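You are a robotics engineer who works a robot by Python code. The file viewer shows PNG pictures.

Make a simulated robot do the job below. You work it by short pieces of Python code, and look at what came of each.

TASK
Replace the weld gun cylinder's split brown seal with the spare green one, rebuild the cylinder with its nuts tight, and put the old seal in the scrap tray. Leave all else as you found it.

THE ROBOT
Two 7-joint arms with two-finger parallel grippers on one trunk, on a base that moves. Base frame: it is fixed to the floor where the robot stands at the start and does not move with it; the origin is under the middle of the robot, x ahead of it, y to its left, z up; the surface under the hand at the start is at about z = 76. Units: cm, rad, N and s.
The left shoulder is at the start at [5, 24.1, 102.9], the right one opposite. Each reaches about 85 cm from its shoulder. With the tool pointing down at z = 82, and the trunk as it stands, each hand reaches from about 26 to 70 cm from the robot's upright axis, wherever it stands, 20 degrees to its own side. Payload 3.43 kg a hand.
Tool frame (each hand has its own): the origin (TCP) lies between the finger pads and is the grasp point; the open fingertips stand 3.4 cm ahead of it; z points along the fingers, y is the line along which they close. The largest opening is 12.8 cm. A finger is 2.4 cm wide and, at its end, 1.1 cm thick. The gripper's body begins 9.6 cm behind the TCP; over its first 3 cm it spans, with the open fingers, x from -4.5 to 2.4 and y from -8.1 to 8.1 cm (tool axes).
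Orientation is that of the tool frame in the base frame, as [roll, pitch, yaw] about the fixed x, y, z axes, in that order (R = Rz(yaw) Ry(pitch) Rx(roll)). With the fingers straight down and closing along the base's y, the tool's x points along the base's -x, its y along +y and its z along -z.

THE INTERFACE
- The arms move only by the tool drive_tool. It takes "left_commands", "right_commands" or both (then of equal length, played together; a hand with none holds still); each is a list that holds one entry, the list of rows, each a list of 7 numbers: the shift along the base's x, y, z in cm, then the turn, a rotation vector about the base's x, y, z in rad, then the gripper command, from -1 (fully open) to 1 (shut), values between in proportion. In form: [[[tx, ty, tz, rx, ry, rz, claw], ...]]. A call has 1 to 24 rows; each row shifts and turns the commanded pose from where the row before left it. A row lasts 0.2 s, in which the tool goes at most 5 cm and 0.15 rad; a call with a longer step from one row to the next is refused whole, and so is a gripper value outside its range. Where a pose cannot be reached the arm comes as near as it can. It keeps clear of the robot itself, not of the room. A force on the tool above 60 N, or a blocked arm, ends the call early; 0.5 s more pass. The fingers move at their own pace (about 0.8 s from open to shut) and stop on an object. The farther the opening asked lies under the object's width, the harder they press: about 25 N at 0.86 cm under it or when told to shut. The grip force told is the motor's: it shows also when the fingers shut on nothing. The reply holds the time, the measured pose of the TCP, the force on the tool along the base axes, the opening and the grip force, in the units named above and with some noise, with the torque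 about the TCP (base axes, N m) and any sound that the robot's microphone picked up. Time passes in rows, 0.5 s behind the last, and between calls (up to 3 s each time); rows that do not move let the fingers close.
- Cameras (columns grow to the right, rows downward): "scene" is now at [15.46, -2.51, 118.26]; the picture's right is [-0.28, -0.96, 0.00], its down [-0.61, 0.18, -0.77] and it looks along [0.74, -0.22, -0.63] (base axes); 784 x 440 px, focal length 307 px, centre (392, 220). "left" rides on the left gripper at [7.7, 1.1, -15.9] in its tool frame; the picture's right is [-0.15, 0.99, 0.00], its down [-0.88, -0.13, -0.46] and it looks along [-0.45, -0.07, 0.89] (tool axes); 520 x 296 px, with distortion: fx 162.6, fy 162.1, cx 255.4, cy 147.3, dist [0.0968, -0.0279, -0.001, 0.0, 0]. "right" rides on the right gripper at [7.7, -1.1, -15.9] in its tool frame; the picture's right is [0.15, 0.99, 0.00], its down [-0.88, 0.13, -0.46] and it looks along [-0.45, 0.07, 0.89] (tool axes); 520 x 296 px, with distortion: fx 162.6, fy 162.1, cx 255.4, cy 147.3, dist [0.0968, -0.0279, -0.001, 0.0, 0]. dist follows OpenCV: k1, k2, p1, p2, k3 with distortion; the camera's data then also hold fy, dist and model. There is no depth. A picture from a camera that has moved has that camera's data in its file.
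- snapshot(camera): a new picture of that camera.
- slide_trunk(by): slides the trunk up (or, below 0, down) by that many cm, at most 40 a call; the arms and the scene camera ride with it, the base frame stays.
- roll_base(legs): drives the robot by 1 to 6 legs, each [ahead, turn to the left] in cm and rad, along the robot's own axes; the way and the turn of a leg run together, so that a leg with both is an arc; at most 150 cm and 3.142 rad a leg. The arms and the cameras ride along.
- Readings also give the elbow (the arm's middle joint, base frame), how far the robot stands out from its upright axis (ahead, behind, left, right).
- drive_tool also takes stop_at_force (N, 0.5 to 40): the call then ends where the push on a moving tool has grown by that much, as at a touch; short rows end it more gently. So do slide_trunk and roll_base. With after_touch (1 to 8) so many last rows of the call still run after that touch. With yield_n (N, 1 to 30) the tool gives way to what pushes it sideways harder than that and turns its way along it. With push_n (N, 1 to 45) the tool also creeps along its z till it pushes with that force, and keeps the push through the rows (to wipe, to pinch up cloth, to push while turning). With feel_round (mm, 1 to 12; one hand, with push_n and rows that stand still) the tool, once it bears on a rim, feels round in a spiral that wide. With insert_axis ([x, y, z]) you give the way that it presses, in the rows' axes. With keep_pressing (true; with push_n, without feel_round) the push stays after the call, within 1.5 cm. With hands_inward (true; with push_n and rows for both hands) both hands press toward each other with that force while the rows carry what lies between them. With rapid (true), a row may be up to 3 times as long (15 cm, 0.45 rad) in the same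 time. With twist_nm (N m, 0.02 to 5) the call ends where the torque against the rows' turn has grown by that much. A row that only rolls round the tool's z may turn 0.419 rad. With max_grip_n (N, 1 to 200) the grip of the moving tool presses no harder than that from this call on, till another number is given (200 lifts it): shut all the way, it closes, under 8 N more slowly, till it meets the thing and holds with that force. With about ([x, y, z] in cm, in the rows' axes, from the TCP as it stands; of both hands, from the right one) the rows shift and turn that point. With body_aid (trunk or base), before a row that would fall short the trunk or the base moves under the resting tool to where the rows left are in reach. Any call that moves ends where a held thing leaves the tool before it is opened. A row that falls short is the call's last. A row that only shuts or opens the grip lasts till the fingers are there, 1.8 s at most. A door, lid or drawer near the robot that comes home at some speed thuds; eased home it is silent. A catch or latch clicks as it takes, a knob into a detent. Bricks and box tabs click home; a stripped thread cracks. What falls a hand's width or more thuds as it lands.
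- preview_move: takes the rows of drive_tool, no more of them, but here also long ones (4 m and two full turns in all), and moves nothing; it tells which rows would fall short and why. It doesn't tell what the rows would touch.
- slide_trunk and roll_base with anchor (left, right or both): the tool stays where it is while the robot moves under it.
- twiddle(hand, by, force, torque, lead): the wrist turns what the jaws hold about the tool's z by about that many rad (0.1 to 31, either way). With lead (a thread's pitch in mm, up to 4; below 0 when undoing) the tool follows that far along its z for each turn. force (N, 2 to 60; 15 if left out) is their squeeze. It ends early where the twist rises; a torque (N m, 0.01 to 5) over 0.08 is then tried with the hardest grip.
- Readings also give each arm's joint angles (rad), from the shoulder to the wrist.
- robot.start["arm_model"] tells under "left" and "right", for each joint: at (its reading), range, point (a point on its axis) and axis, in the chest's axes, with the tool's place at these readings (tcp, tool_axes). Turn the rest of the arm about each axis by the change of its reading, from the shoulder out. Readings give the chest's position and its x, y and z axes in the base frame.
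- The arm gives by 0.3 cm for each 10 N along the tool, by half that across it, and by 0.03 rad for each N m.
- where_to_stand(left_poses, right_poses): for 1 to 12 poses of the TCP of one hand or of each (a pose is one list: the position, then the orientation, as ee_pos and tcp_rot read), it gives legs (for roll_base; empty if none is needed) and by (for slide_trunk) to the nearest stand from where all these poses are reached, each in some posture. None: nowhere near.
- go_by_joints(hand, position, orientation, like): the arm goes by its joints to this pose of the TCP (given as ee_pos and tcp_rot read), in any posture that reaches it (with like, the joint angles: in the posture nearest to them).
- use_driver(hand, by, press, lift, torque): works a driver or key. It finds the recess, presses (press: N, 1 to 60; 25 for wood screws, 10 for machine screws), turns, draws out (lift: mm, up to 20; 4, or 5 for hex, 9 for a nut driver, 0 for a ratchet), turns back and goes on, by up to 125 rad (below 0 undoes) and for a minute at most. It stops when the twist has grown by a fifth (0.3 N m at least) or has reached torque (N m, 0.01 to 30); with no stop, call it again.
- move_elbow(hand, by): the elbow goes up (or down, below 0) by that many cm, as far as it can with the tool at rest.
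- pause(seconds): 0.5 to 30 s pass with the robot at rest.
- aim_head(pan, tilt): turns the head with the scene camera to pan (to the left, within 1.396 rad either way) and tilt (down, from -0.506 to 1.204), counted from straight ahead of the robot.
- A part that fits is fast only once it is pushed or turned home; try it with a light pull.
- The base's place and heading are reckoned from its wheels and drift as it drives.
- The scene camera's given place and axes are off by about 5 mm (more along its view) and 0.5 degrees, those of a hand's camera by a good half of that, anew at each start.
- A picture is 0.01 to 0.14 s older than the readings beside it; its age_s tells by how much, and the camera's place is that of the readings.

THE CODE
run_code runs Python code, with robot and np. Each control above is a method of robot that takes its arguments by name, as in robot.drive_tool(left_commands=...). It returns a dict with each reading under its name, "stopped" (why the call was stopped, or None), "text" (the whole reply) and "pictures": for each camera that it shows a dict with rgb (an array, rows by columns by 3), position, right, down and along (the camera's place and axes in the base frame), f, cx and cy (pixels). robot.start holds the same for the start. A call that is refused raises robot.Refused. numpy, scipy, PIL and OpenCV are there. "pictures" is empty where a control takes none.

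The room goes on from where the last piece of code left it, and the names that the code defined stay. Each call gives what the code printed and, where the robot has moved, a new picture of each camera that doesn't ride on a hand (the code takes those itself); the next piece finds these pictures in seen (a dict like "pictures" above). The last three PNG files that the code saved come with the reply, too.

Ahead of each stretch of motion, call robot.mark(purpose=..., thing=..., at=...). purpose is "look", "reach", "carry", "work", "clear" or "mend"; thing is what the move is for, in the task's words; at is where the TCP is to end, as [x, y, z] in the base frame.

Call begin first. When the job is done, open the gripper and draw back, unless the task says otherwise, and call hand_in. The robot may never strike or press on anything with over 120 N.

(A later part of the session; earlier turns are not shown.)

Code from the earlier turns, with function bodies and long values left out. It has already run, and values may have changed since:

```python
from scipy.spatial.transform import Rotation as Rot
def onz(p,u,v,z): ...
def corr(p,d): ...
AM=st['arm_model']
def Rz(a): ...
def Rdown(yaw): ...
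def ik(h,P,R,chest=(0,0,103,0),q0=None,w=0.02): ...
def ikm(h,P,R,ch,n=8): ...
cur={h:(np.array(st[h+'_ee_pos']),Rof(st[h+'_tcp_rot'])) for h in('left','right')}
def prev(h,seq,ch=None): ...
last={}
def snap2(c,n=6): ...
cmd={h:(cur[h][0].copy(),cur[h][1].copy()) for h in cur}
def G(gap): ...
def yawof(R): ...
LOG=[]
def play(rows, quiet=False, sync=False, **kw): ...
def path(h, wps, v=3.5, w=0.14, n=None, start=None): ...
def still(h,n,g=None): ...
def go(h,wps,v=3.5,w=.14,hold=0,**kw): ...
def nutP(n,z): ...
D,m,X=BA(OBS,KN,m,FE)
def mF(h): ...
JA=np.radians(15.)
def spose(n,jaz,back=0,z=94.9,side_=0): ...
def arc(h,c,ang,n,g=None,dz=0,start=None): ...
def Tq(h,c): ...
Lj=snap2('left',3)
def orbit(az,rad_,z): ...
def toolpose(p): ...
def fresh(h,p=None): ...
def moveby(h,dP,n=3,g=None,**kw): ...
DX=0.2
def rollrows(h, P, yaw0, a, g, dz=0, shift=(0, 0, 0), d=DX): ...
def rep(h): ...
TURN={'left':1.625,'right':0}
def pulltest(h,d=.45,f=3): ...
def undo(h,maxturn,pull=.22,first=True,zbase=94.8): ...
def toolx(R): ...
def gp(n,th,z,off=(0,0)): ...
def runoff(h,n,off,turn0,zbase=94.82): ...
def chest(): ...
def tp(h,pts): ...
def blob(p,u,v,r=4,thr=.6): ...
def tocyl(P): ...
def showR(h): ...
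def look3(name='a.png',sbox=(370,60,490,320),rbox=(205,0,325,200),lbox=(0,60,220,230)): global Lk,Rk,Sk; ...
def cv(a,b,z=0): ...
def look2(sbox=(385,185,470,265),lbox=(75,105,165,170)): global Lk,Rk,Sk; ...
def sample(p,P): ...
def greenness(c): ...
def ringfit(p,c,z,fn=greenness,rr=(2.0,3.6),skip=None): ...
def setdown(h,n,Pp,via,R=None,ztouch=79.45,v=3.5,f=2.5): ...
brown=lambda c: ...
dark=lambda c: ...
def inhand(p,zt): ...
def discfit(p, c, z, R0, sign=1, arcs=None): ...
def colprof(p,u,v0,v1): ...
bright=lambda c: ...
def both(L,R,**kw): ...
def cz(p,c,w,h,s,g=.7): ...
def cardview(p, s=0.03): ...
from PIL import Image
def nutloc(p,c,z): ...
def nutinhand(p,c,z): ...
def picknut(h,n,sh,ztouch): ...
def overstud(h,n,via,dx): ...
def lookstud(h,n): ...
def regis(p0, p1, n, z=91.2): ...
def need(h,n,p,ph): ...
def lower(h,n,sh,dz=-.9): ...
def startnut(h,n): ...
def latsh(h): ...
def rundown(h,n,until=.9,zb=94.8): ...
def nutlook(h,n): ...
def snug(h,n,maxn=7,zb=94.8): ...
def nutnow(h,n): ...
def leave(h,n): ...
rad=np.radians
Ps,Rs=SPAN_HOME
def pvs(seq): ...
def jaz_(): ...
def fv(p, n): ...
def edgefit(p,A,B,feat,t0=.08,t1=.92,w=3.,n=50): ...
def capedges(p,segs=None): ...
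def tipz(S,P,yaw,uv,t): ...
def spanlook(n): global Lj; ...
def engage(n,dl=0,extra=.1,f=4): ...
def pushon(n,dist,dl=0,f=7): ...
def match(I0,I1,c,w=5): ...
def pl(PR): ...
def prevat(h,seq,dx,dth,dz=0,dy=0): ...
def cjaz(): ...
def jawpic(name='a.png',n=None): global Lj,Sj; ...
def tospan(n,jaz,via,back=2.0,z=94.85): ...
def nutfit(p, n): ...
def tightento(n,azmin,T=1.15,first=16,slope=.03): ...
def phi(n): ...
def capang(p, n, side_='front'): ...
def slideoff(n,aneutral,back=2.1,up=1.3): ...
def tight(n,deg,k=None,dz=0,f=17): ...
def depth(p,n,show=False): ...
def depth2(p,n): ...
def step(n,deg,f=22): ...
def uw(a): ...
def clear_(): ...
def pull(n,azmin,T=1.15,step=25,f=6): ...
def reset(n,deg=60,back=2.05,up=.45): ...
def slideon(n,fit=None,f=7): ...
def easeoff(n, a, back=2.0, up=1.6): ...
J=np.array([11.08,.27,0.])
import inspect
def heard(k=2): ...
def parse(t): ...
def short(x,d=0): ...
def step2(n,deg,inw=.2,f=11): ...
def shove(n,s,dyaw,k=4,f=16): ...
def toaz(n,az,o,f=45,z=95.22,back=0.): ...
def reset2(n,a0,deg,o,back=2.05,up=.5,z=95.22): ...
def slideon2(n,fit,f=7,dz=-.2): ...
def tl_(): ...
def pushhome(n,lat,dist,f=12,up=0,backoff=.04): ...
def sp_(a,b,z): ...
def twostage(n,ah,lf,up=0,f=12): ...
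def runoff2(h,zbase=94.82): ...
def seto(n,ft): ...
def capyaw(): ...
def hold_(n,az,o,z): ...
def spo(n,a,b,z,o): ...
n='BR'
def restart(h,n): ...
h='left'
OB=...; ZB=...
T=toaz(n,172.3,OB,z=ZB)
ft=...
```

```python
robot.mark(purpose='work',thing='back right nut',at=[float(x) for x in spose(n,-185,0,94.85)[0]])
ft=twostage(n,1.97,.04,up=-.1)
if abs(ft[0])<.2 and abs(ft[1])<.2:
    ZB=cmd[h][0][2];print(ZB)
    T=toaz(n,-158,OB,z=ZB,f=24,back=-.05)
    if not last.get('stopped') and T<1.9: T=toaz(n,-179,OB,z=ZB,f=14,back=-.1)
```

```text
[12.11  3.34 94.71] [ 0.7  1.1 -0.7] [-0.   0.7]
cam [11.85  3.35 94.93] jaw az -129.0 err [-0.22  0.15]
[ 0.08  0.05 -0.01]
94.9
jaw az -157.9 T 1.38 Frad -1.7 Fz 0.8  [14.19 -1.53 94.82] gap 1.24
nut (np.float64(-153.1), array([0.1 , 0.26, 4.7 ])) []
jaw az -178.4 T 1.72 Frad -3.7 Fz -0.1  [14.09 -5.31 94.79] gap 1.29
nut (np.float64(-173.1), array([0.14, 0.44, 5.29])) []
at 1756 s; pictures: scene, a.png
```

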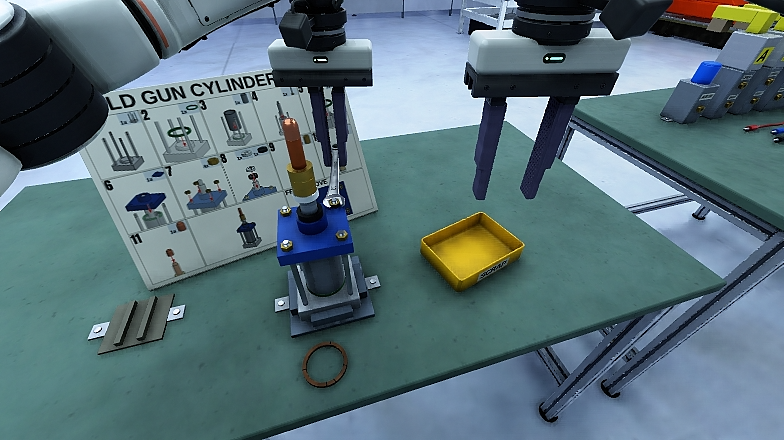

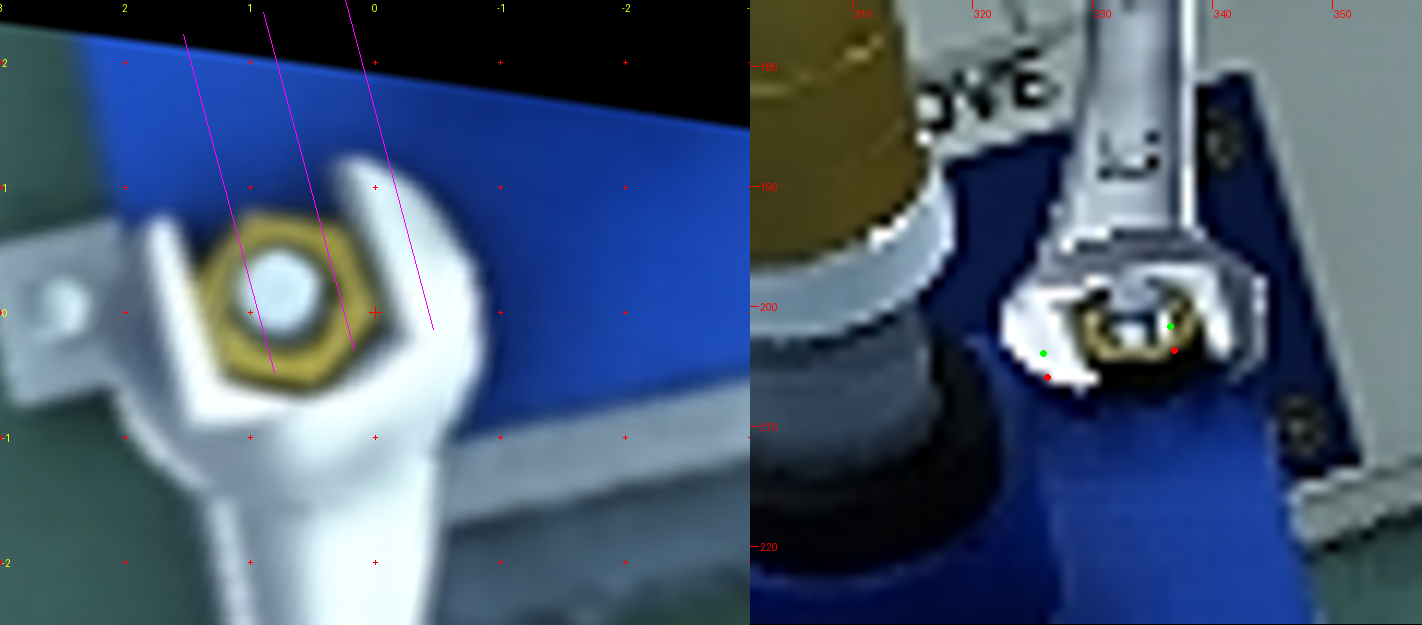

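```python
def toazw(n,daz,o,**kw):
    return toaz(n,cjaz()+daz,o,**kw)
T=toazw(n,-14,OB,z=ZB,f=12,back=-.15)
```

```text
jaw az 167.8 T 2.02 Frad -2.2 Fz -0.9  [13.38 -7.7  94.59] gap 1.31
nut (np.float64(174.9), array([0.16, 0.59, 6.99])) []
at 1757 s; pictures: scene, a.png
```

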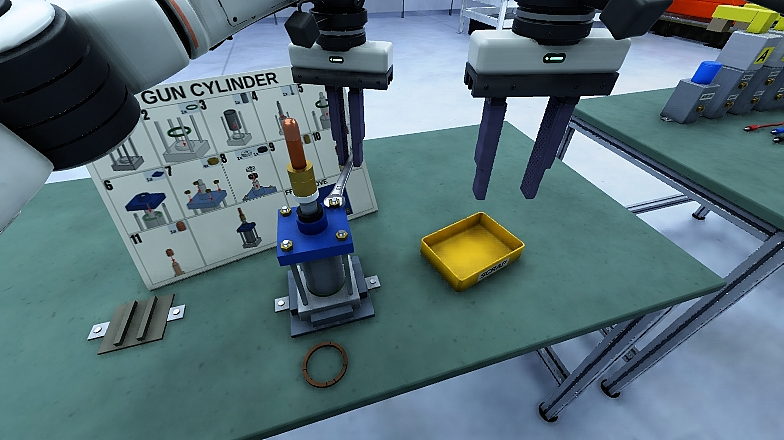

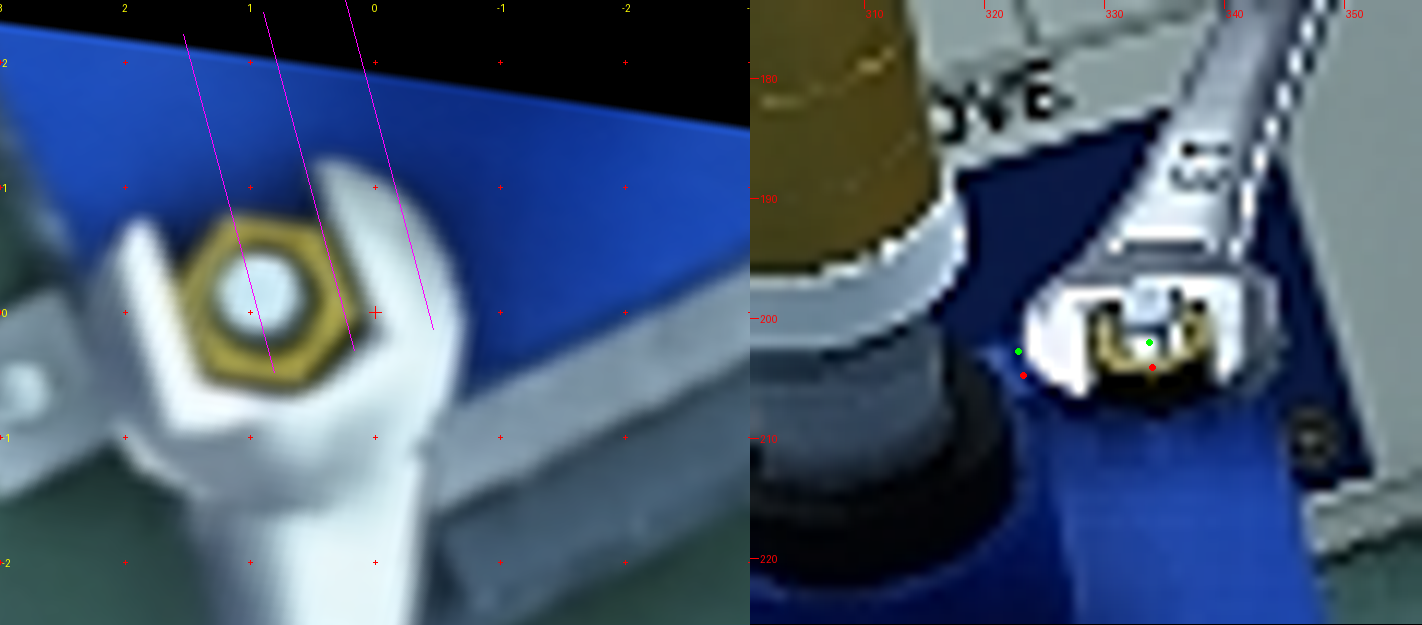

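```python
T=toaz(n,175.6,OB,z=ZB,back=-.1)
if abs(T)<.35:
    a0=jaz_()+nutfit(Lj,n)[2]-.5+(cjaz()-jaz_());print(a0)
    cmd[h]=(cmd[h][0],Rz(rad(yawof(cmd[h][1])-yawof(cur[h][1])))@cur[h][1])
    robot.mark(purpose='clear',thing='back right nut',at=[float(x) for x in spo(n,a0,2.1,95.6,OB)[0]])
    r=go(h,[spo(n,a0,.0,ZB,OB),spo(n,a0,1.3,ZB+.1,OB),spo(n,a0+2,2.1,95.6,OB)],v=1.6,quiet=True,stop_at_force=10)
    print('stopped' if r['stopped'] else '',tocyl(cur[h][0]),np.round(mF(h),1))
    if not r['stopped']:
        n='BL'
        wps=[spo(*w,0) for w in (('BR',-160,2.8,96.7),('BR',-125,5.5,97),('BL',-102,3.2,96.6),('BL',-94.5,2.4,95.5),('BL',-94.5,2.0,94.85))]
        t=prev(h,[w[:2] for w in wps])['text'];print(t[:300])
        if t.startswith('every'):
            robot.mark(purpose='carry',thing='spanner to the back left nut',at=[float(x) for x in wps[-1][0]])
            r=go(h,wps,hold=2,quiet=True);print(tocyl(cur[h][0]),np.round(mF(h),1),tl_())
            spanlook(n);ft=nutfit(Lj,n);print(np.round(ft,2))
```

```text
jaw az 174.8 T 0.09 Frad -0.1 Fz -0.6  [13.86 -7.07 94.8 ] gap 1.21
nut (np.float64(175.1), array([0.12, 0.05, 0.4 ])) []
175.49819159443604
 [16.11 -6.53 95.47] [-0.4  0.3  0.1]
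every row is in reach
[ 6.91 15.63 94.83] [-0.3  0.3 -0.9] [ 0.1 -0.1]
cam [ 6.81 15.74 95.  ] jaw az -95.3 err [1.93 0.25]
[1.97 0.13 6.64]
at 1764 s; pictures: scene, a.png
```

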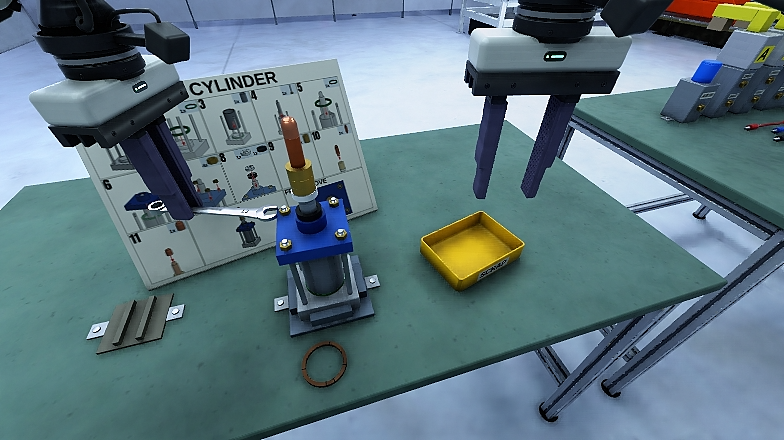

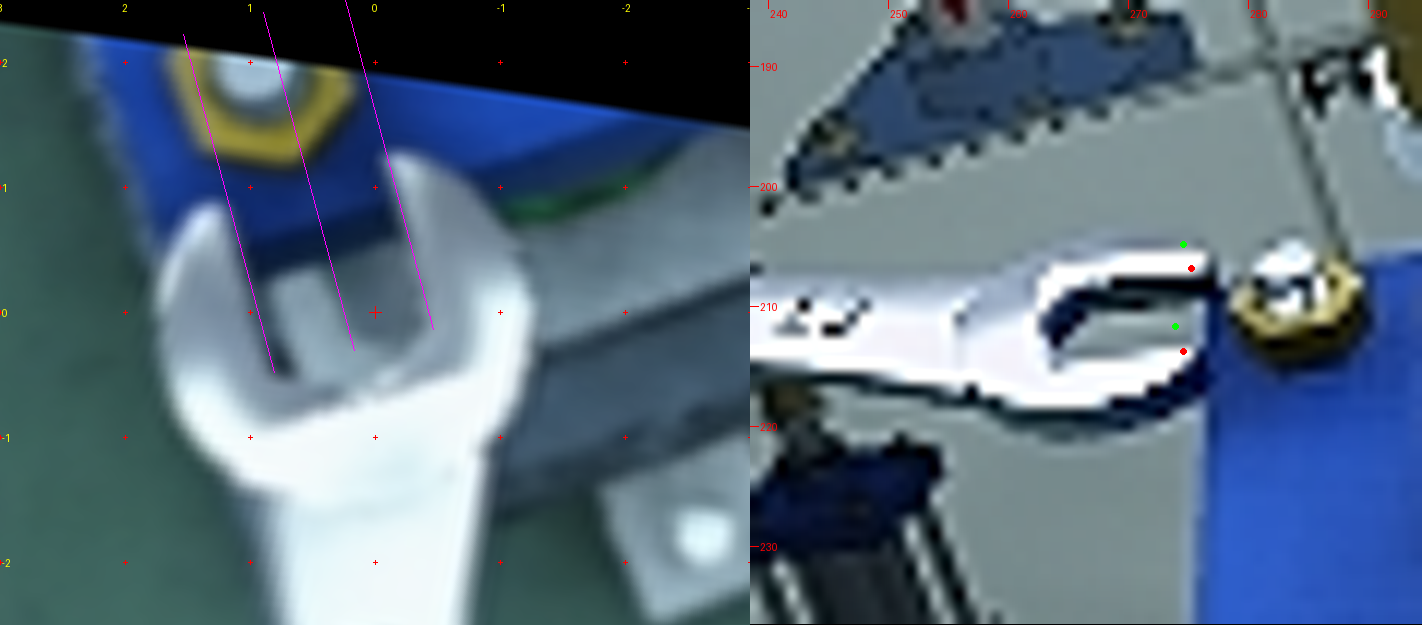

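```python
def twostage(n,ah,lf,up=0,f=12,an=0.):
    y0=rad(yawof(cur[h][1]));N=Rz(y0)@(J+Rz(JA)@[ah,lf,0])
    y1=y0+rad(an);y=y1+JA;d=np.array([np.cos(y),np.sin(y),0]);l=np.array([-d[1],d[0],0])
    rv=Rot.from_matrix(Rdown(y0)@cur[h][1].T).as_rotvec()
    if np.linalg.norm(rv)<rad(.5): rv=rv*0
    a1=max(ah,1.55)
    rw=lambda v,r_=(0,0,0): list(v)+list(r_)+[1.]
    first=N-Rz(y1)@J-d*a1-l*.13+[0,0,up];k=max(1,int(np.ceil(abs(an)/2)))
    rows=[rw(first/k,(rv+[0,0,rad(an)])/k)]*k+[rw(d*(a1-1.55)),rw(d*.2),rw(d*.15),rw(l*.1),rw(l*.1),rw(d*.1)]+[rw(d*.22-l*.014)]*5+still(h,1,1.)
    r=play({h:rows},stop_at_force=f,quiet=True)
    print('stopped' if r['stopped'] else '',tocyl(cur[h][0]),np.round(mF(h),1),tl_())
    spanlook(n);ft=nutfit(Lj,n);print(np.round(ft,2));return ft
robot.mark(purpose='work',thing='back left nut',at=[float(x) for x in spose(n,-80,0,94.85)[0]])
ft=twostage(n,1.97,.12,up=.03,an=3.)
if abs(ft[0])<.2 and abs(ft[1])<.2:
    OL=seto(n,ft);ZB=cmd[h][0][2];print('OL',OL,ZB)
    T=toazw(n,12,OL,z=ZB,f=30)
```

```text
[ 6.43 13.89 94.72] [ 0.4  2.6 -0.2] [0.  0.1]
cam [ 6.26 13.89 94.88] jaw az -92.6 err [-0.07  0.14]
[ 0.07  0.02 -0.81]
OL [ 0.08 -0.06  0.  ] 94.88
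jaw az -80.5 T -0.00 Frad 6.0 Fz -0.1  [ 4.17 14.35 94.61] gap 1.21
nut (np.float64(-82.6), array([ 0.06, -0.01, -2.07])) []
at 1768 s; pictures: scene, a.png
```

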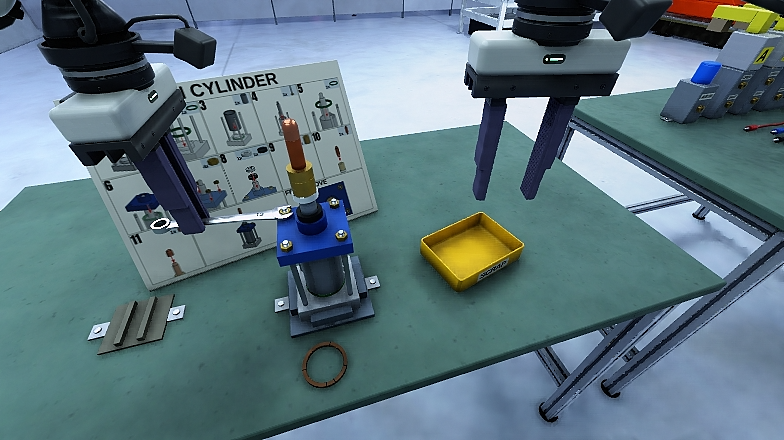

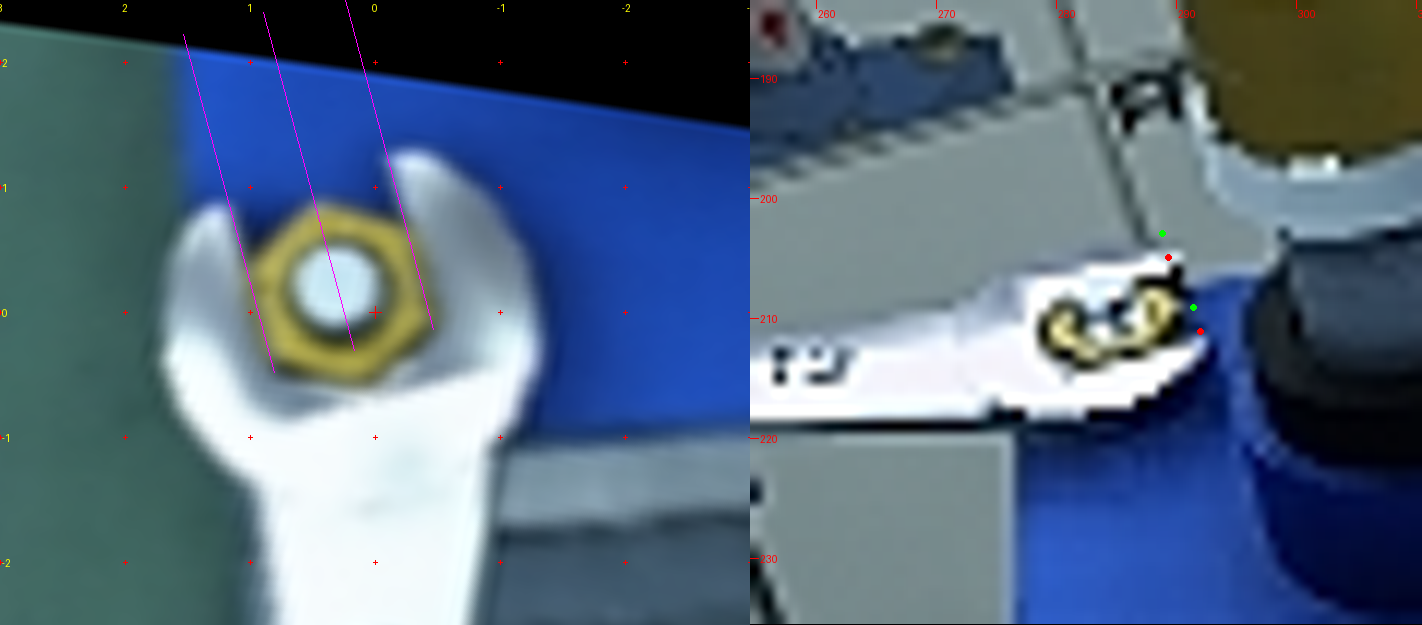

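```python
robot.mark(purpose='mend',thing='back left nut',at=[float(x) for x in spose(n,-110,0,94.9)[0]])
T=toaz(n,-110,OL,z=ZB+.1,f=14,back=.12)
```

```text
jaw az -97.1 T 1.14 Frad 1.1 Fz -0.9 stopped [ 7.15 13.65 94.83] gap 1.24
nut (np.float64(-93.2), array([0.12, 0.29, 3.95])) []
at 1771 s; pictures: scene, a.png
```

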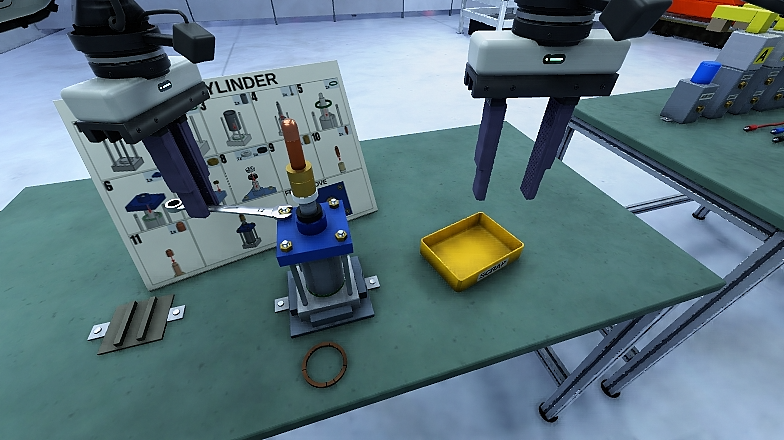

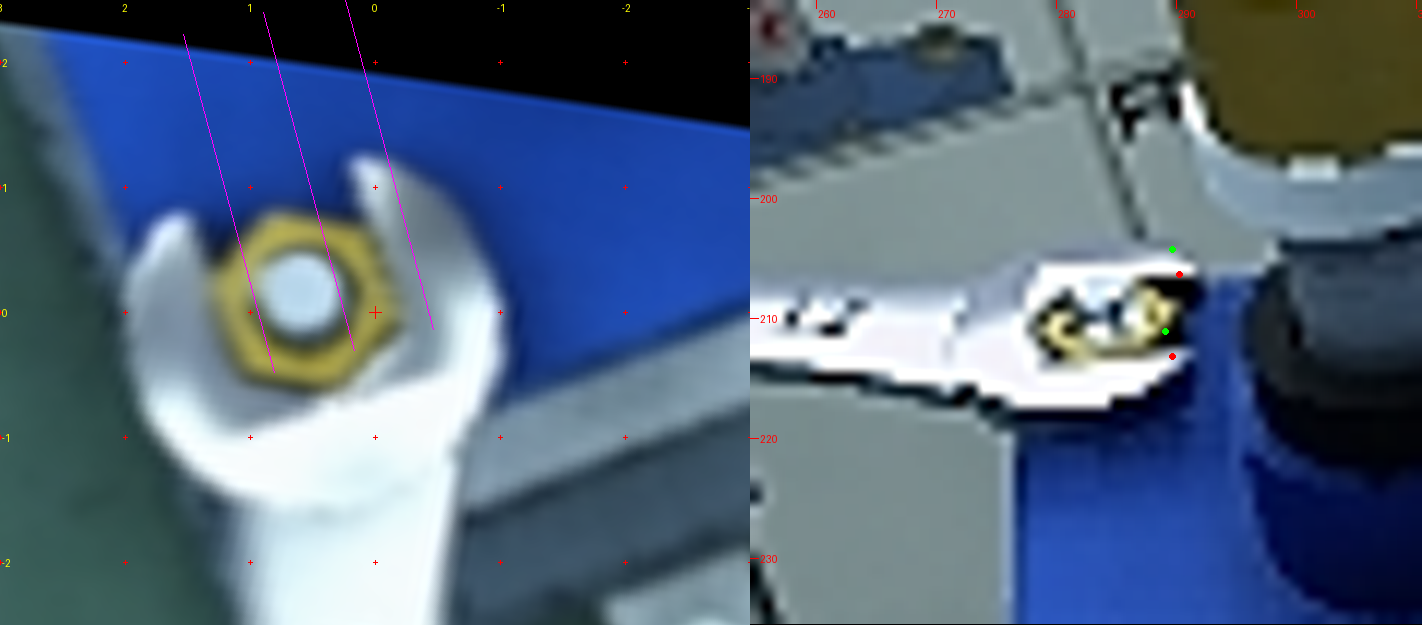

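```python
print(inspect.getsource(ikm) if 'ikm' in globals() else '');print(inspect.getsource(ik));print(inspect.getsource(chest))
print([ (j['range']) for j in robot.start['arm_model']['right']['joints']] if 'joints' in robot.start['arm_model']['right'] else list(robot.start['arm_model']['right'].keys()))
def rp(yy,z=97.6,n='BL'):
    Rq=Rdown(m['psi']+rad(yy));return nutP(n,z)-DX*toolx(Rq),Rq
for seq in ((180,210,240,270),(90,0,-90,-120,-150,-180)):
    print(seq,prev('right',[rp(y_) for y_ in seq])['text'][:900]);print()
```

```text
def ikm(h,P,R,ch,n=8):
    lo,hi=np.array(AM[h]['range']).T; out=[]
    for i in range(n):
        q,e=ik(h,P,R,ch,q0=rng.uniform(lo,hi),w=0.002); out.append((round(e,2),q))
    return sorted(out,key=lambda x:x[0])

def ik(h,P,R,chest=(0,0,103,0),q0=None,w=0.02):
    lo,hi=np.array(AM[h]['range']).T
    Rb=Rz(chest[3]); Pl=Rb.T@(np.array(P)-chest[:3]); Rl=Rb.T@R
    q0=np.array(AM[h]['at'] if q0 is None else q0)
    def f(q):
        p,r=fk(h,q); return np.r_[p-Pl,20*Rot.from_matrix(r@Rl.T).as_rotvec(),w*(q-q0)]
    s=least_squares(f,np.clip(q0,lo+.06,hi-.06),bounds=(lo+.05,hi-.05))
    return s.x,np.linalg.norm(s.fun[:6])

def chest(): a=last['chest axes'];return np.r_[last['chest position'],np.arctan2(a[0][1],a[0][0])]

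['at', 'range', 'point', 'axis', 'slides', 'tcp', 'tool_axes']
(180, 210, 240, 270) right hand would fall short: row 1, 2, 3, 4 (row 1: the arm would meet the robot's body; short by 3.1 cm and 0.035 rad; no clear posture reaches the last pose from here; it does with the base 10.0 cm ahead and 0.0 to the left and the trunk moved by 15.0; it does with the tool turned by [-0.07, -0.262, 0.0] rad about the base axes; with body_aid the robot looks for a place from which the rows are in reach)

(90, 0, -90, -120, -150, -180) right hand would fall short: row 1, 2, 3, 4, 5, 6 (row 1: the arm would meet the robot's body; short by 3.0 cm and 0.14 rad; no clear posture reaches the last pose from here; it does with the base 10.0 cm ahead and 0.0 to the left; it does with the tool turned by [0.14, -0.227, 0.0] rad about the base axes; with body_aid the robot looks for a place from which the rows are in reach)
at 1771 s; pictures: scene
```

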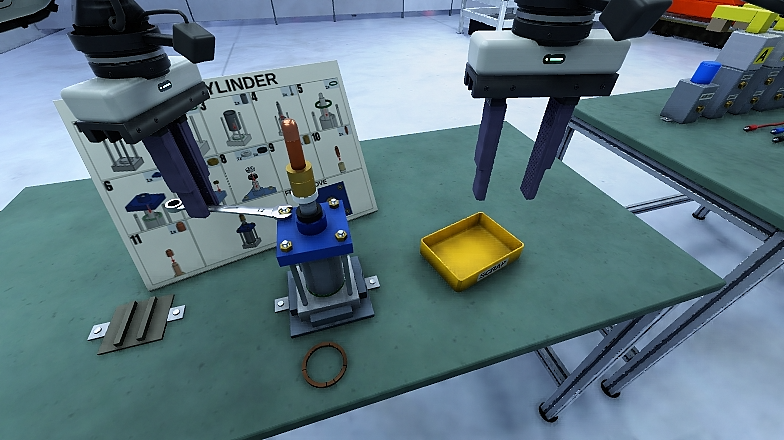

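```python
ch=chest();print(np.round(np.array(AM['right']['range']),2).tolist())
qs=[parse(t)['right_joint angles'] for t in LOG[-90:] if np.linalg.norm(parse(t)['right_ee_pos'][:2]-nutP('BR',0)[:2])<1]
print(qs[1],qs[-3])
for nn,ys in (('BL',(180,200,220,240,255,270)),('BL',(-90,-120,-150,-180)),('FL',(0,-45,-90))):
    q0=np.array(qs[1],float)
    if ys[0]<=0: q0[6]=1.5
    for yy in ys:
        P_,R_=rp(yy,95,nn);q0,e=ik('right',P_,R_,ch,q0=q0);print(nn,yy,np.round(q0,2),round(e,2))
print('left now',last['left_joint angles'])
for yy in (180,225,270):
    P_,R_=rp(yy,95,'BL');q0,e=ik('left',P_,R_,ch,q0=np.array(last['left_joint angles']));print('left BL',yy,np.round(q0,2),round(e,2))
```

```text
[[-1.15, 2.97], [-0.4, 2.57], [-2.57, 2.57], [0.03, 2.51], [-2.86, 2.86], [-2.01, 2.01], [-3.0, 3.0]]
[ 1.88 -0.17 -1.52  0.91 -1.32  1.75 -1.34] [ 1.84 -0.16 -1.46  0.93 -1.39  1.79 -0.75]
BL 180 [ 1.92 -0.35 -1.57  0.74 -1.26  1.71 -2.32] 0.56
BL 200 [ 1.92 -0.35 -1.57  0.74 -1.26  1.71 -2.66] 0.58
BL 220 [ 1.82 -0.35 -1.36  0.78 -1.5   1.8  -2.95] 0.86
BL 240 [ 1.78 -0.23 -1.33  1.12 -1.57  1.74 -2.95] 5.03
BL 255 [ 1.81 -0.16 -1.4   1.33 -1.57  1.65 -2.95] 8.55
BL 270 [ 1.91 -0.1  -1.52  1.52 -1.57  1.49 -2.95] 12.11
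BL -90 [ 1.92 -0.35 -1.57  0.75 -1.26  1.71  2.4 ] 0.55
BL -120 [ 1.92 -0.35 -1.57  0.75 -1.26  1.71  2.93] 0.59
BL -150 [ 2.38 -0.35 -2.44  1.02 -0.12  1.23  2.95] 4.92
BL -180 [ 2.52 -0.27 -2.52  1.35  0.19  0.89  2.95] 12.04
FL 0 [ 1.88 -0.2  -1.44  1.17 -1.31  1.75  1.12] 0.0
FL -45 [ 1.92 -0.21 -1.5   1.16 -1.25  1.71  1.89] 0.0
FL -90 [ 1.97 -0.21 -1.56  1.15 -1.18  1.66  2.65] 0.0
left now [1.927, 0.824, -1.599, 1.604, -1.3, 1.812, -0.853]
left BL 180 [ 1.87  0.58 -1.5   1.6  -1.31  1.79 -1.79] 0.0
left BL 225 [ 1.9   0.58 -1.55  1.61 -1.28  1.76 -1.01] 0.0
left BL 270 [ 1.95  0.59 -1.62  1.61 -1.24  1.72 -0.23] 0.0
at 1771 s; pictures: none, as the robot has not moved
```

```python
h='left';n='BL'
print(np.round(Ps,2),yawof(Rs))
cmd[h]=(cmd[h][0],Rz(rad(yawof(cmd[h][1])-yawof(cur[h][1])))@cur[h][1])
a0=-92.6
robot.mark(purpose='clear',thing='back left nut',at=[float(x) for x in spo(n,a0,2.2,95.6,OL)[0]])
r=go(h,[spo(n,a0,.1,ZB+.05,OL)],v=.8,w=.06,hold=2,quiet=True);T=-Tq(h,nutP(n,0));print('T %.2f'%T,np.round(mF(h),1),tl_())
if abs(T)<.35:
    r=go(h,[spo(n,a0,1.3,ZB+.12,OL),spo(n,a0,2.2,95.6,OL)],v=1.6,quiet=True,stop_at_force=10)
    print('stopped' if r['stopped'] else '',tocyl(cur[h][0]),np.round(mF(h),1))
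    y0=yawof(cmd[h][1]);y1=yawof(Rs);print(y0,y1,np.round(cmd[h][0],1))
    fr=lambda t:Rdown(rad(y0+t*((y1-y0)%360)))
    wpsH=[(np.r_[cmd[h][0][:2]+[-.5,4],97],fr(.08),1.),(np.array([60,12,96.5]),fr(.6),1.),(np.array([64,18,92.5]),fr(.95),1.),(np.array([70.5,19.2,86]),Rs,1.),(np.r_[Ps[:2]+[-.2,.05],82],Rs,1.),(np.r_[Ps[:2],80.3],Rs,1.)]
    print(prev(h,[w[:2] for w in wpsH])['text'][:400])
```

```text
[74.58 18.53 79.58] 350.83267527790684
T -0.01 [-0.3 -0.  -1.1] [0.5 0.1]
 [ 6.81 16.07 95.49] [ 0.4 -0.3 -1.1]
238.6727873628588 350.83267527790684 [61.6  0.  95.6]
every row is in reach
at 1773 s; pictures: scene
```

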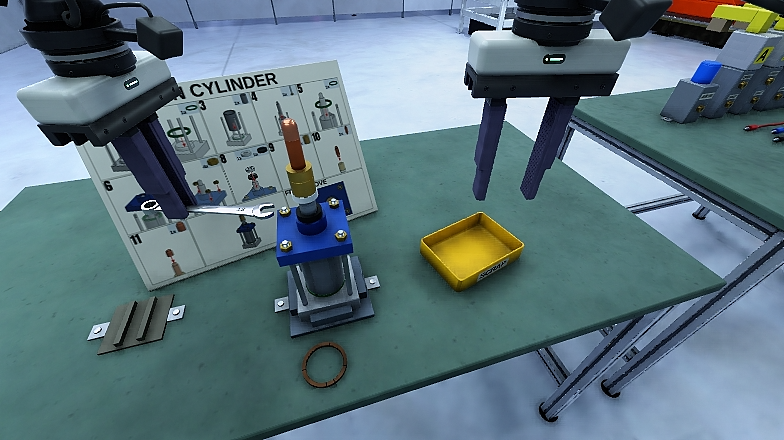

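```python
s=snap2('scene',1);q=corr(s,D['scene']);c0=onz(q,149,290,76.03);print('card corner',np.round(c0,1))
o_,d_=q['position'],onz(q,52,97,100)-q['position']
t_=(66.5+.6*(o_[2]-76)-o_[0])/(d_[0]-.6*d_[2]);c1=o_+t_*d_;print('card top-left',np.round(c1,1))
wpsH=[(np.r_[cmd[h][0][:2]+[-1,5],97],fr(.08),1.),(np.array([59,14.5,96.5]),fr(.6),1.),(np.array([63,20,93]),fr(.95),1.),(np.array([70.3,19.8,86.3]),Rs,1.),(np.r_[Ps[:2]+[-.2,.1],82],Rs,1.),(np.r_[Ps[:2],80.3],Rs,1.)]
rows=path(h,wpsH,v=3.5);P,R=cmd[h];dm=99
from scipy.spatial import distance
card=np.array([c0+(c1-c0)*u+np.array([0,-v_,0]) for u in np.linspace(0,1,40) for v_ in np.linspace(0,20,21)])
for rw in rows:
    P=P+np.array(rw[:3]);R=Rot.from_rotvec(rw[3:6]).as_matrix()@R;x=toolx(R)
    pts=np.array([P+x*t+[0,0,-3.1] for t in np.linspace(-8.5,12.3,12)]);dm=min(dm,distance.cdist(pts,card).min())
print('least spanner-card distance',round(dm,1))
if dm>3:
    robot.mark(purpose='carry',thing='spanner',at=[float(x) for x in Ps])
    r=play({h:rows},quiet=True);print(r['stopped'],np.round(cur[h][0],2),np.round(mF(h),1))
    r=play({h:[[0,0,-.12,0,0,0,1.]]*7+still(h,2,1.)},stop_at_force=2.5,quiet=True);print(bool(r['stopped']),np.round(cur[h][0],2),np.round(mF(h),1),tl_())
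    p=snap2(h,2);Image.fromarray(p['rgb']).resize((1040,592),Image.BICUBIC).save('a.png')
```

```text
card corner [66.7 11.1 76. ]
card top-left [ 82.4  10.8 102.4]
least spanner-card distance 4.3
None [74.6  18.52 80.22] [ 0.2 -0.8 -1.3]
True [74.76 18.45 79.43] [-0.2 -0.3  1.3] [ 0.7 -0.3]
at 1780 s; pictures: scene, a.png
```

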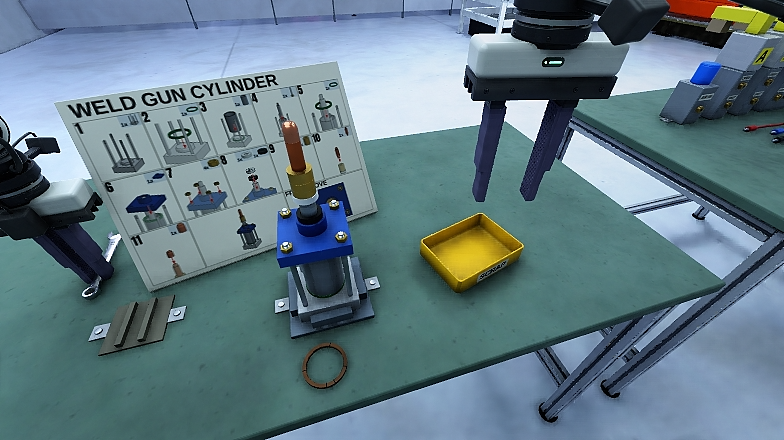

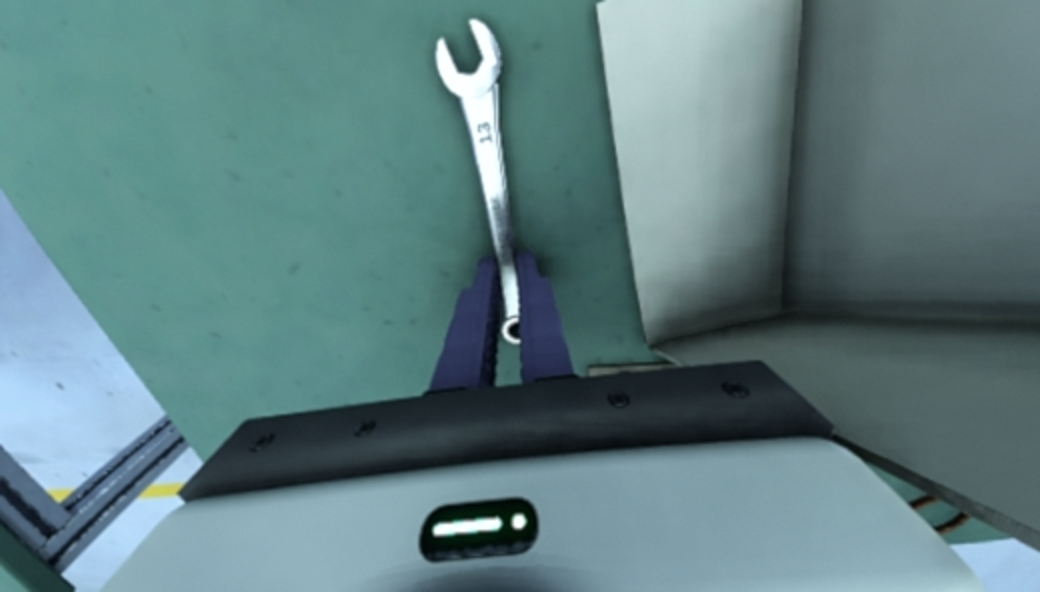

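```python
SP2=dict(P=cur[h][0].copy(),R=cur[h][1].copy(),pic=p)
cmd[h]=(cur[h][0].copy(),cur[h][1].copy())
robot.mark(purpose='clear',thing='spanner',at=[float(x) for x in cur[h][0]+[-1,.5,4]])
r=play({h:[[0,0,.05,0,0,0,G(2.6)]]},quiet=True)
SP2['pic2']=snap2(h,2)
y0=yawof(Rs);yB=207+np.degrees(m['psi']);fr=lambda t:Rdown(rad(y0+t*(yB-y0)))
Rl_=Rdown(rad(yB));Pl_=nutP('BL',97.6)-DX*toolx(Rl_)
wps=[(cmd[h][0]+[0,0,1.8],Rs,G(2.6)),(np.array([71.5,19.8,86]),Rs,G(2.6)),(np.array([63,17,94.5]),fr(.25),G(2.6)),(np.array([57,2,98.5]),fr(.7),G(2.4)),(Pl_+[.3,2,.6],fr(.97),G(2.3)),(Pl_,Rl_,G(2.3))]
t=prev(h,[w[:2] for w in wps])['text'];print(t[:300])
if t.startswith('every'):
    robot.mark(purpose='reach',thing='back left nut',at=[float(x) for x in Pl_])
    r=go(h,wps,v=4,hold=2,quiet=True);print(r['stopped'],tocyl(cur[h][0]),round(yawof(cur[h][1])-np.degrees(m['psi']),1))
    p=snap2(h,3);P,R=toolpose(p);Ns={}
    for nn in ('FL','FR','BR'):
        N2,an2,w2=nutloc(p,nutP(nn,0),91.85);Ns[nn]=tocyl(N2);print(nn,tocyl(N2),an2,w2)
    print('BL',Ns['FL']+Ns['BR']-Ns['FR'],' hand point',tocyl(P+DX*toolx(R)))
    Image.fromarray(p['rgb']).resize((1040,592),Image.BICUBIC).save('a.png')
```

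```text
every row is in reach
None [ 3.43  3.55 97.61] 206.8
FL [-3.32  3.38 91.85] 1.6 0.56
FR [-3.41 -3.18 91.85] 17.3 0.58
BR [ 2.12 -2.87 91.85] 17.8 0.86
BL [ 2.21  3.69 91.85]  hand point [ 3.17  3.43 97.72]
at 1787 s; pictures: scene, a.png
```

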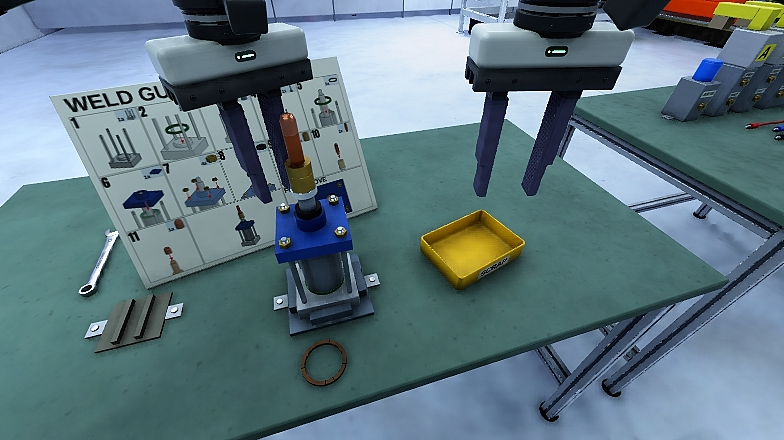

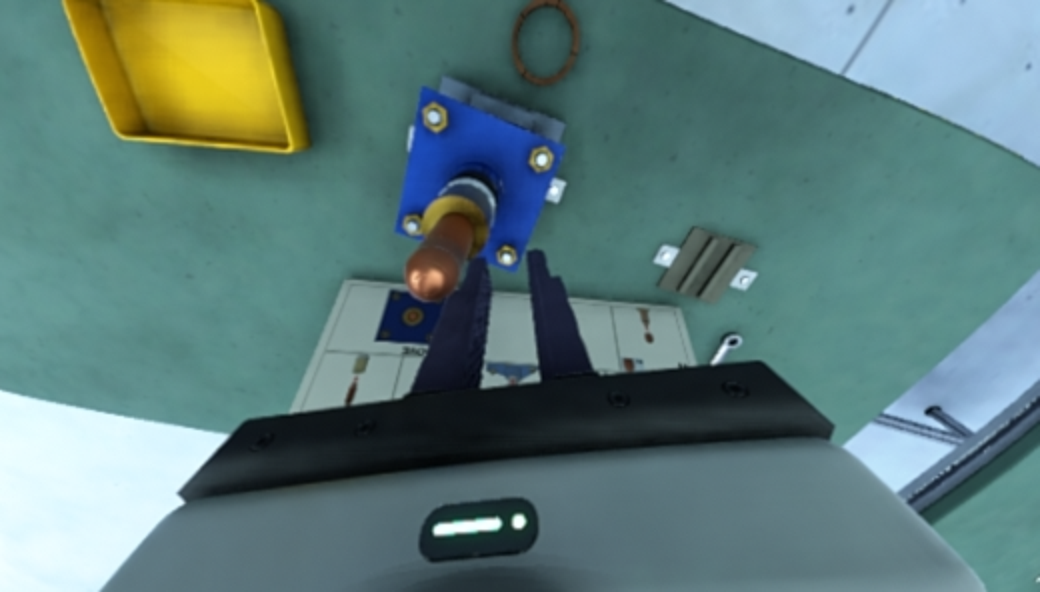

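```python
N2,an2,w2=nutloc(p,nutP('BL',0),91.85);print('BL direct',tocyl(N2),an2,w2)
tb=(tocyl(N2)[:2]+[3.28,3.29])/2 if abs(w2-.58)<.06 else np.array([3.28,3.29])
sh=np.clip(tb-tocyl(P+DX*toolx(R))[:2],-.2,.2);print(sh)
robot.mark(purpose='mend',thing='back left nut',at=[float(x) for x in nutP(n,95.5)])
dP=cv(sh[0],sh[1],0)+[0,0,94.88-P[2]]
r=play({h:[list(dP/4)+[0,0,0,G(2.1)]]*4},stop_at_force=4,quiet=True)
print(r['stopped'],tocyl(cur[h][0]),np.round(mF(h),1))
if not r['stopped']:
    y=np.radians(yawof(cmd[h][1]))
    r=play({h:[[0,0,0,0,0,0,1.]]+rollrows(h,None,y,rad(63),1.,.02)+still(h,2,1.)},quiet=True);TURN[h]=63/360;rep(h)
    if np.abs(mF(h)).max()<7 and last[h+'_finger_gap']<1.3: print(runoff2(h))
    nutlook(h,n)
```

```text
BL direct [ 3.22  3.29 91.85] 26.1 0.53
[ 0.08 -0.14]
None [ 3.46  3.19 94.7 ] [ 0.3 -0.3  0.1]
t1789.8 turns0.17 cam[ 55.36 -11.43  95.06] cam-cmd[-0.1   0.17  0.28] rd-cmd[-0.09  0.14  0.02] F[-0.06  2.41  0.19] Mz0.01 gap1.22  
t1797.2 turns0.68 cam[ 55.32 -11.56  95.01] cam-cmd[-0.13  0.01  0.27] rd-cmd[-0.1   0.1   0.09] F[ 0.16 -0.32  0.63] Mz0.0 gap1.2  
t1804.4 turns1.18 cam[ 55.25 -11.58  94.96] cam-cmd[-0.21 -0.01  0.21] rd-cmd[-0.09  0.1   0.05] F[-0.1  -0.09 -0.06] Mz0.03 gap1.2  
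t1811.2 turns1.68 cam[ 55.29 -11.46  95.12] cam-cmd[-0.17  0.11  0.3 ] rd-cmd[-0.09  0.06 -0.05] F[0.37 2.73 0.37] Mz-0.02 gap1.2  
t1818.1 turns2.17 cam[ 55.31 -11.46  95.06] cam-cmd[-0.15  0.07  0.22] rd-cmd[-0.11 -0.03 -0.03] F[ 1.6  -0.52  0.31] Mz0.0 gap1.2  
t1825.2 turns2.67 cam[ 55.17 -11.38  95.19] cam-cmd[-0.32  0.15  0.27] rd-cmd[-0.14 -0.02  0.15] F[-0.51  0.24  0.26] Mz-0.02 gap1.2  
t1832.1 turns3.17 cam[ 55.26 -11.49  95.31] cam-cmd[-0.22  0.04  0.35] rd-cmd[-0.2   0.05  0.06] F[-0.24 -0.23  0.18] Mz-0.01 gap1.2  
t1839.3 turns3.67 cam[ 55.36 -11.41  95.21] cam-cmd[-0.12  0.13  0.23] rd-cmd[-0.19  0.08  0.09] F[0.34 0.65 0.29] Mz-0.01 gap1.2  
t1846.1 turns4.17 cam[ 55.3  -11.62  95.48] cam-cmd[-0.18 -0.09  0.4 ] rd-cmd[-0.15 -0.03  0.2 ] F[0.22 0.39 1.01] Mz-0.03 gap1.21  
t1849.7 turns4.42 cam[ 55.32 -11.58  95.5 ] cam-cmd[-0.17 -0.06  0.17] rd-cmd[-0.15  0.   -0.04] F[-0.68  0.28 -3.78] Mz0.03 gap1.39  
t1854.0 turns4.67 cam[ 55.3  -11.63  95.41] cam-cmd[-0.17 -0.11  0.06] rd-cmd[-0.14 -0.08 -0.04] F[-0.53 -0.8  -4.68] Mz0.05 gap1.25  
t1858.1 turns4.92 cam[ 55.26 -11.57  95.6 ] cam-cmd[-0.21 -0.04  0.21] rd-cmd[-0.16 -0.06 -0.08] F[ 1.21 -0.31 -4.77] Mz0.01 gap1.39  
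t1862.3 turns5.17 cam[ 55.34 -11.57  95.77] cam-cmd[-0.15 -0.04  0.35] rd-cmd[-0.08  0.07  0.13] F[ 0.42 -0.02  0.04] Mz0.0 gap1.25  
no pull
at 1862 s; pictures: scene, a.png
```

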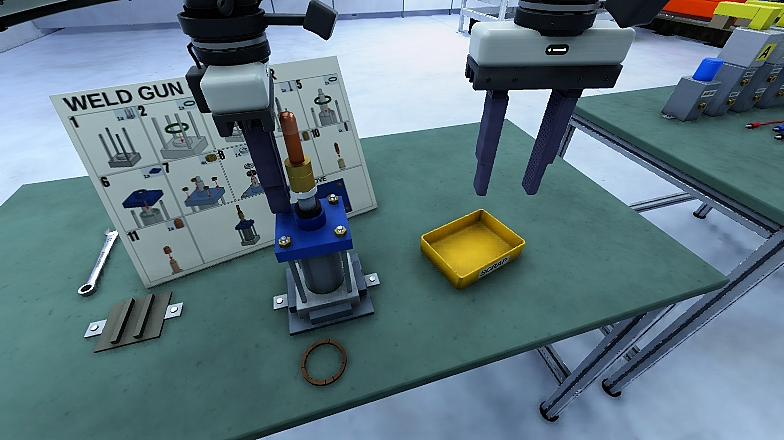

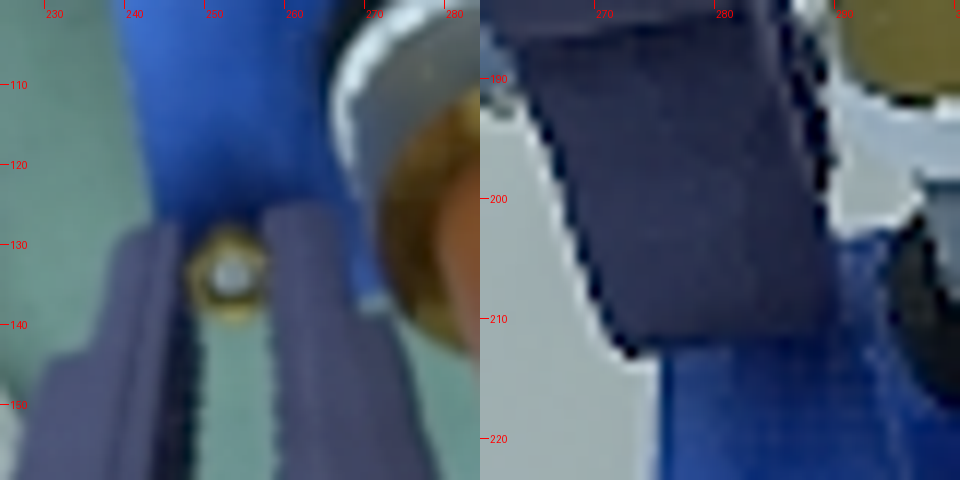

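```python
s_=restart(h,n);print(s_,'cam z',toolpose(snap2(h,2))[0][2])
if s_=='touch':
    robot.mark(purpose='work',thing='back left nut',at=[float(x) for x in nutP(n,94.8)])
    y=np.radians(yawof(cmd[h][1]))
    r=play({h:[[0,0,-.1,0,0,0,1.]]+rollrows(h,None,y,-np.pi/2,1.,-.04)+still(h,2,1.)},quiet=True);TURN[h]=5-.25;rep(h)
nutlook(h,n)
```

```text
lift False [ 3.22  3.42 95.76] [-0.   0.  -0.1]
lower True [ 3.29  3.35 95.24] [0.6 0.4 0.4]
touch cam z 95.43451273403763
t1867.2 turns4.75 cam[ 55.45 -11.67  95.42] cam-cmd[-0.05  0.17  0.32] rd-cmd[0.   0.07 0.08] F[1.19 0.95 2.98] Mz0.02 gap1.25
at 1867 s; pictures: scene, a.png
```

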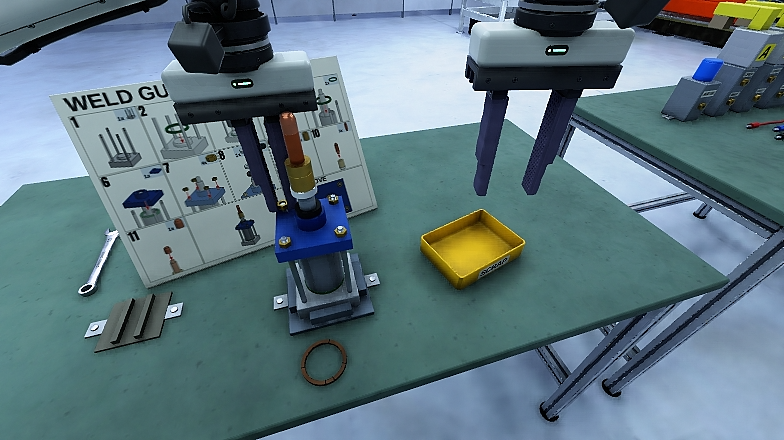

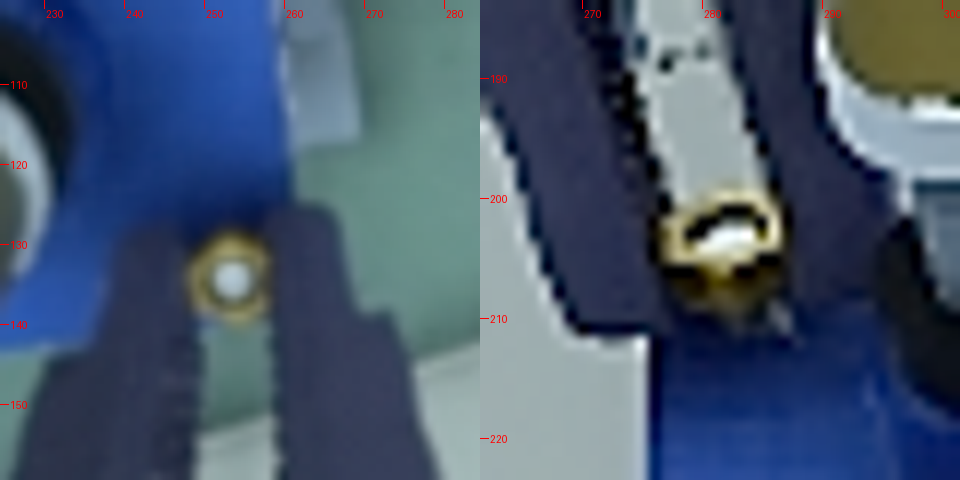

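```python
s_=rundown(h,n,until=.3,zb=94.97);print(s_)
if s_=='near': print(snug(h,n,maxn=5,zb=94.97))
print('yaw',round(yawof(cur[h][1])-np.degrees(m['psi']),1),last[h+'_moment'],last[h+'_finger_gap'],tocyl(cur[h][0]));nutlook(h,n)
```

```text
t1874.2 turns4.25 cam[ 55.48 -11.65  95.29] cam-cmd[-0.05  0.17  0.18] rd-cmd[-0.17  0.05  0.1 ] F[-1.39 -0.67 -0.26] Mz0.0 gap1.25  
t1881.7 turns3.75 cam[ 55.56 -11.56  95.24] cam-cmd[0.06 0.27 0.09] rd-cmd[0.13 0.03 0.02] F[1.86 0.31 0.49] Mz0.04 gap1.25  
t1889.0 turns3.25 cam[ 55.63 -11.6   95.37] cam-cmd[0.1  0.22 0.19] rd-cmd[ 0.1   0.03 -0.  ] F[-0.64  0.72  2.89] Mz0.02 gap1.25  
t1896.5 turns2.75 cam[ 55.64 -11.67  95.19] cam-cmd[0.12 0.14 0.07] rd-cmd[-0.02  0.03 -0.03] F[-0.31 -0.65 -0.35] Mz0.06 gap1.25  
t1903.5 turns2.25 cam[ 55.65 -11.67  95.14] cam-cmd[0.13 0.15 0.02] rd-cmd[-0.01  0.04 -0.08] F[ 0.05 -0.27  0.18] Mz-0.02 gap1.25  
t1910.5 turns1.75 cam[ 55.54 -11.69  95.03] cam-cmd[ 0.02  0.14 -0.09] rd-cmd[ 0.14  0.13 -0.14] F[-0.71 -1.1   0.33] Mz-0.01 gap1.25  
t1917.9 turns1.25 cam[ 55.56 -11.64  95.09] cam-cmd[ 0.05  0.21 -0.05] rd-cmd[ 0.14  0.14 -0.16] F[0.6  0.39 0.1 ] Mz0.0 gap1.21  
t1925.1 turns0.75 cam[ 55.56 -11.82  95.19] cam-cmd[0.05 0.02 0.1 ] rd-cmd[ 0.04 -0.04 -0.15] F[-2.34  2.41  0.16] Mz0.01 gap1.21  
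t1932.4 turns0.25 cam[ 55.59 -11.71  94.88] cam-cmd[ 0.11  0.09 -0.08] rd-cmd[ 0.11  0.03 -0.26] F[ 0.41 -0.15  0.19] Mz0.0 gap1.2  
near
t1936.6 turns0.00 cam[ 55.33 -11.58  94.92] cam-cmd[-0.15  0.23 -0.07] rd-cmd[ 0.05  0.05 -0.24] F[ 0.09 -1.88  0.46] Mz-0.02 gap1.38  
t1940.1 turns-0.25 cam[ 55.28 -11.37  94.99] cam-cmd[-0.23  0.06  0.23] rd-cmd[0. 0. 0.] F[ 0.   0.4 -0.7] Mz0.05 gap1.24 stopped in row 9 (left hand): the torque grew by the amount asked; the commanded pose is now the measured one 
snug
yaw 238.4 [0.01, -0.03, 0.05] 1.24 [ 3.4   3.54 94.76]
at 1940 s; pictures: scene, a.png
```

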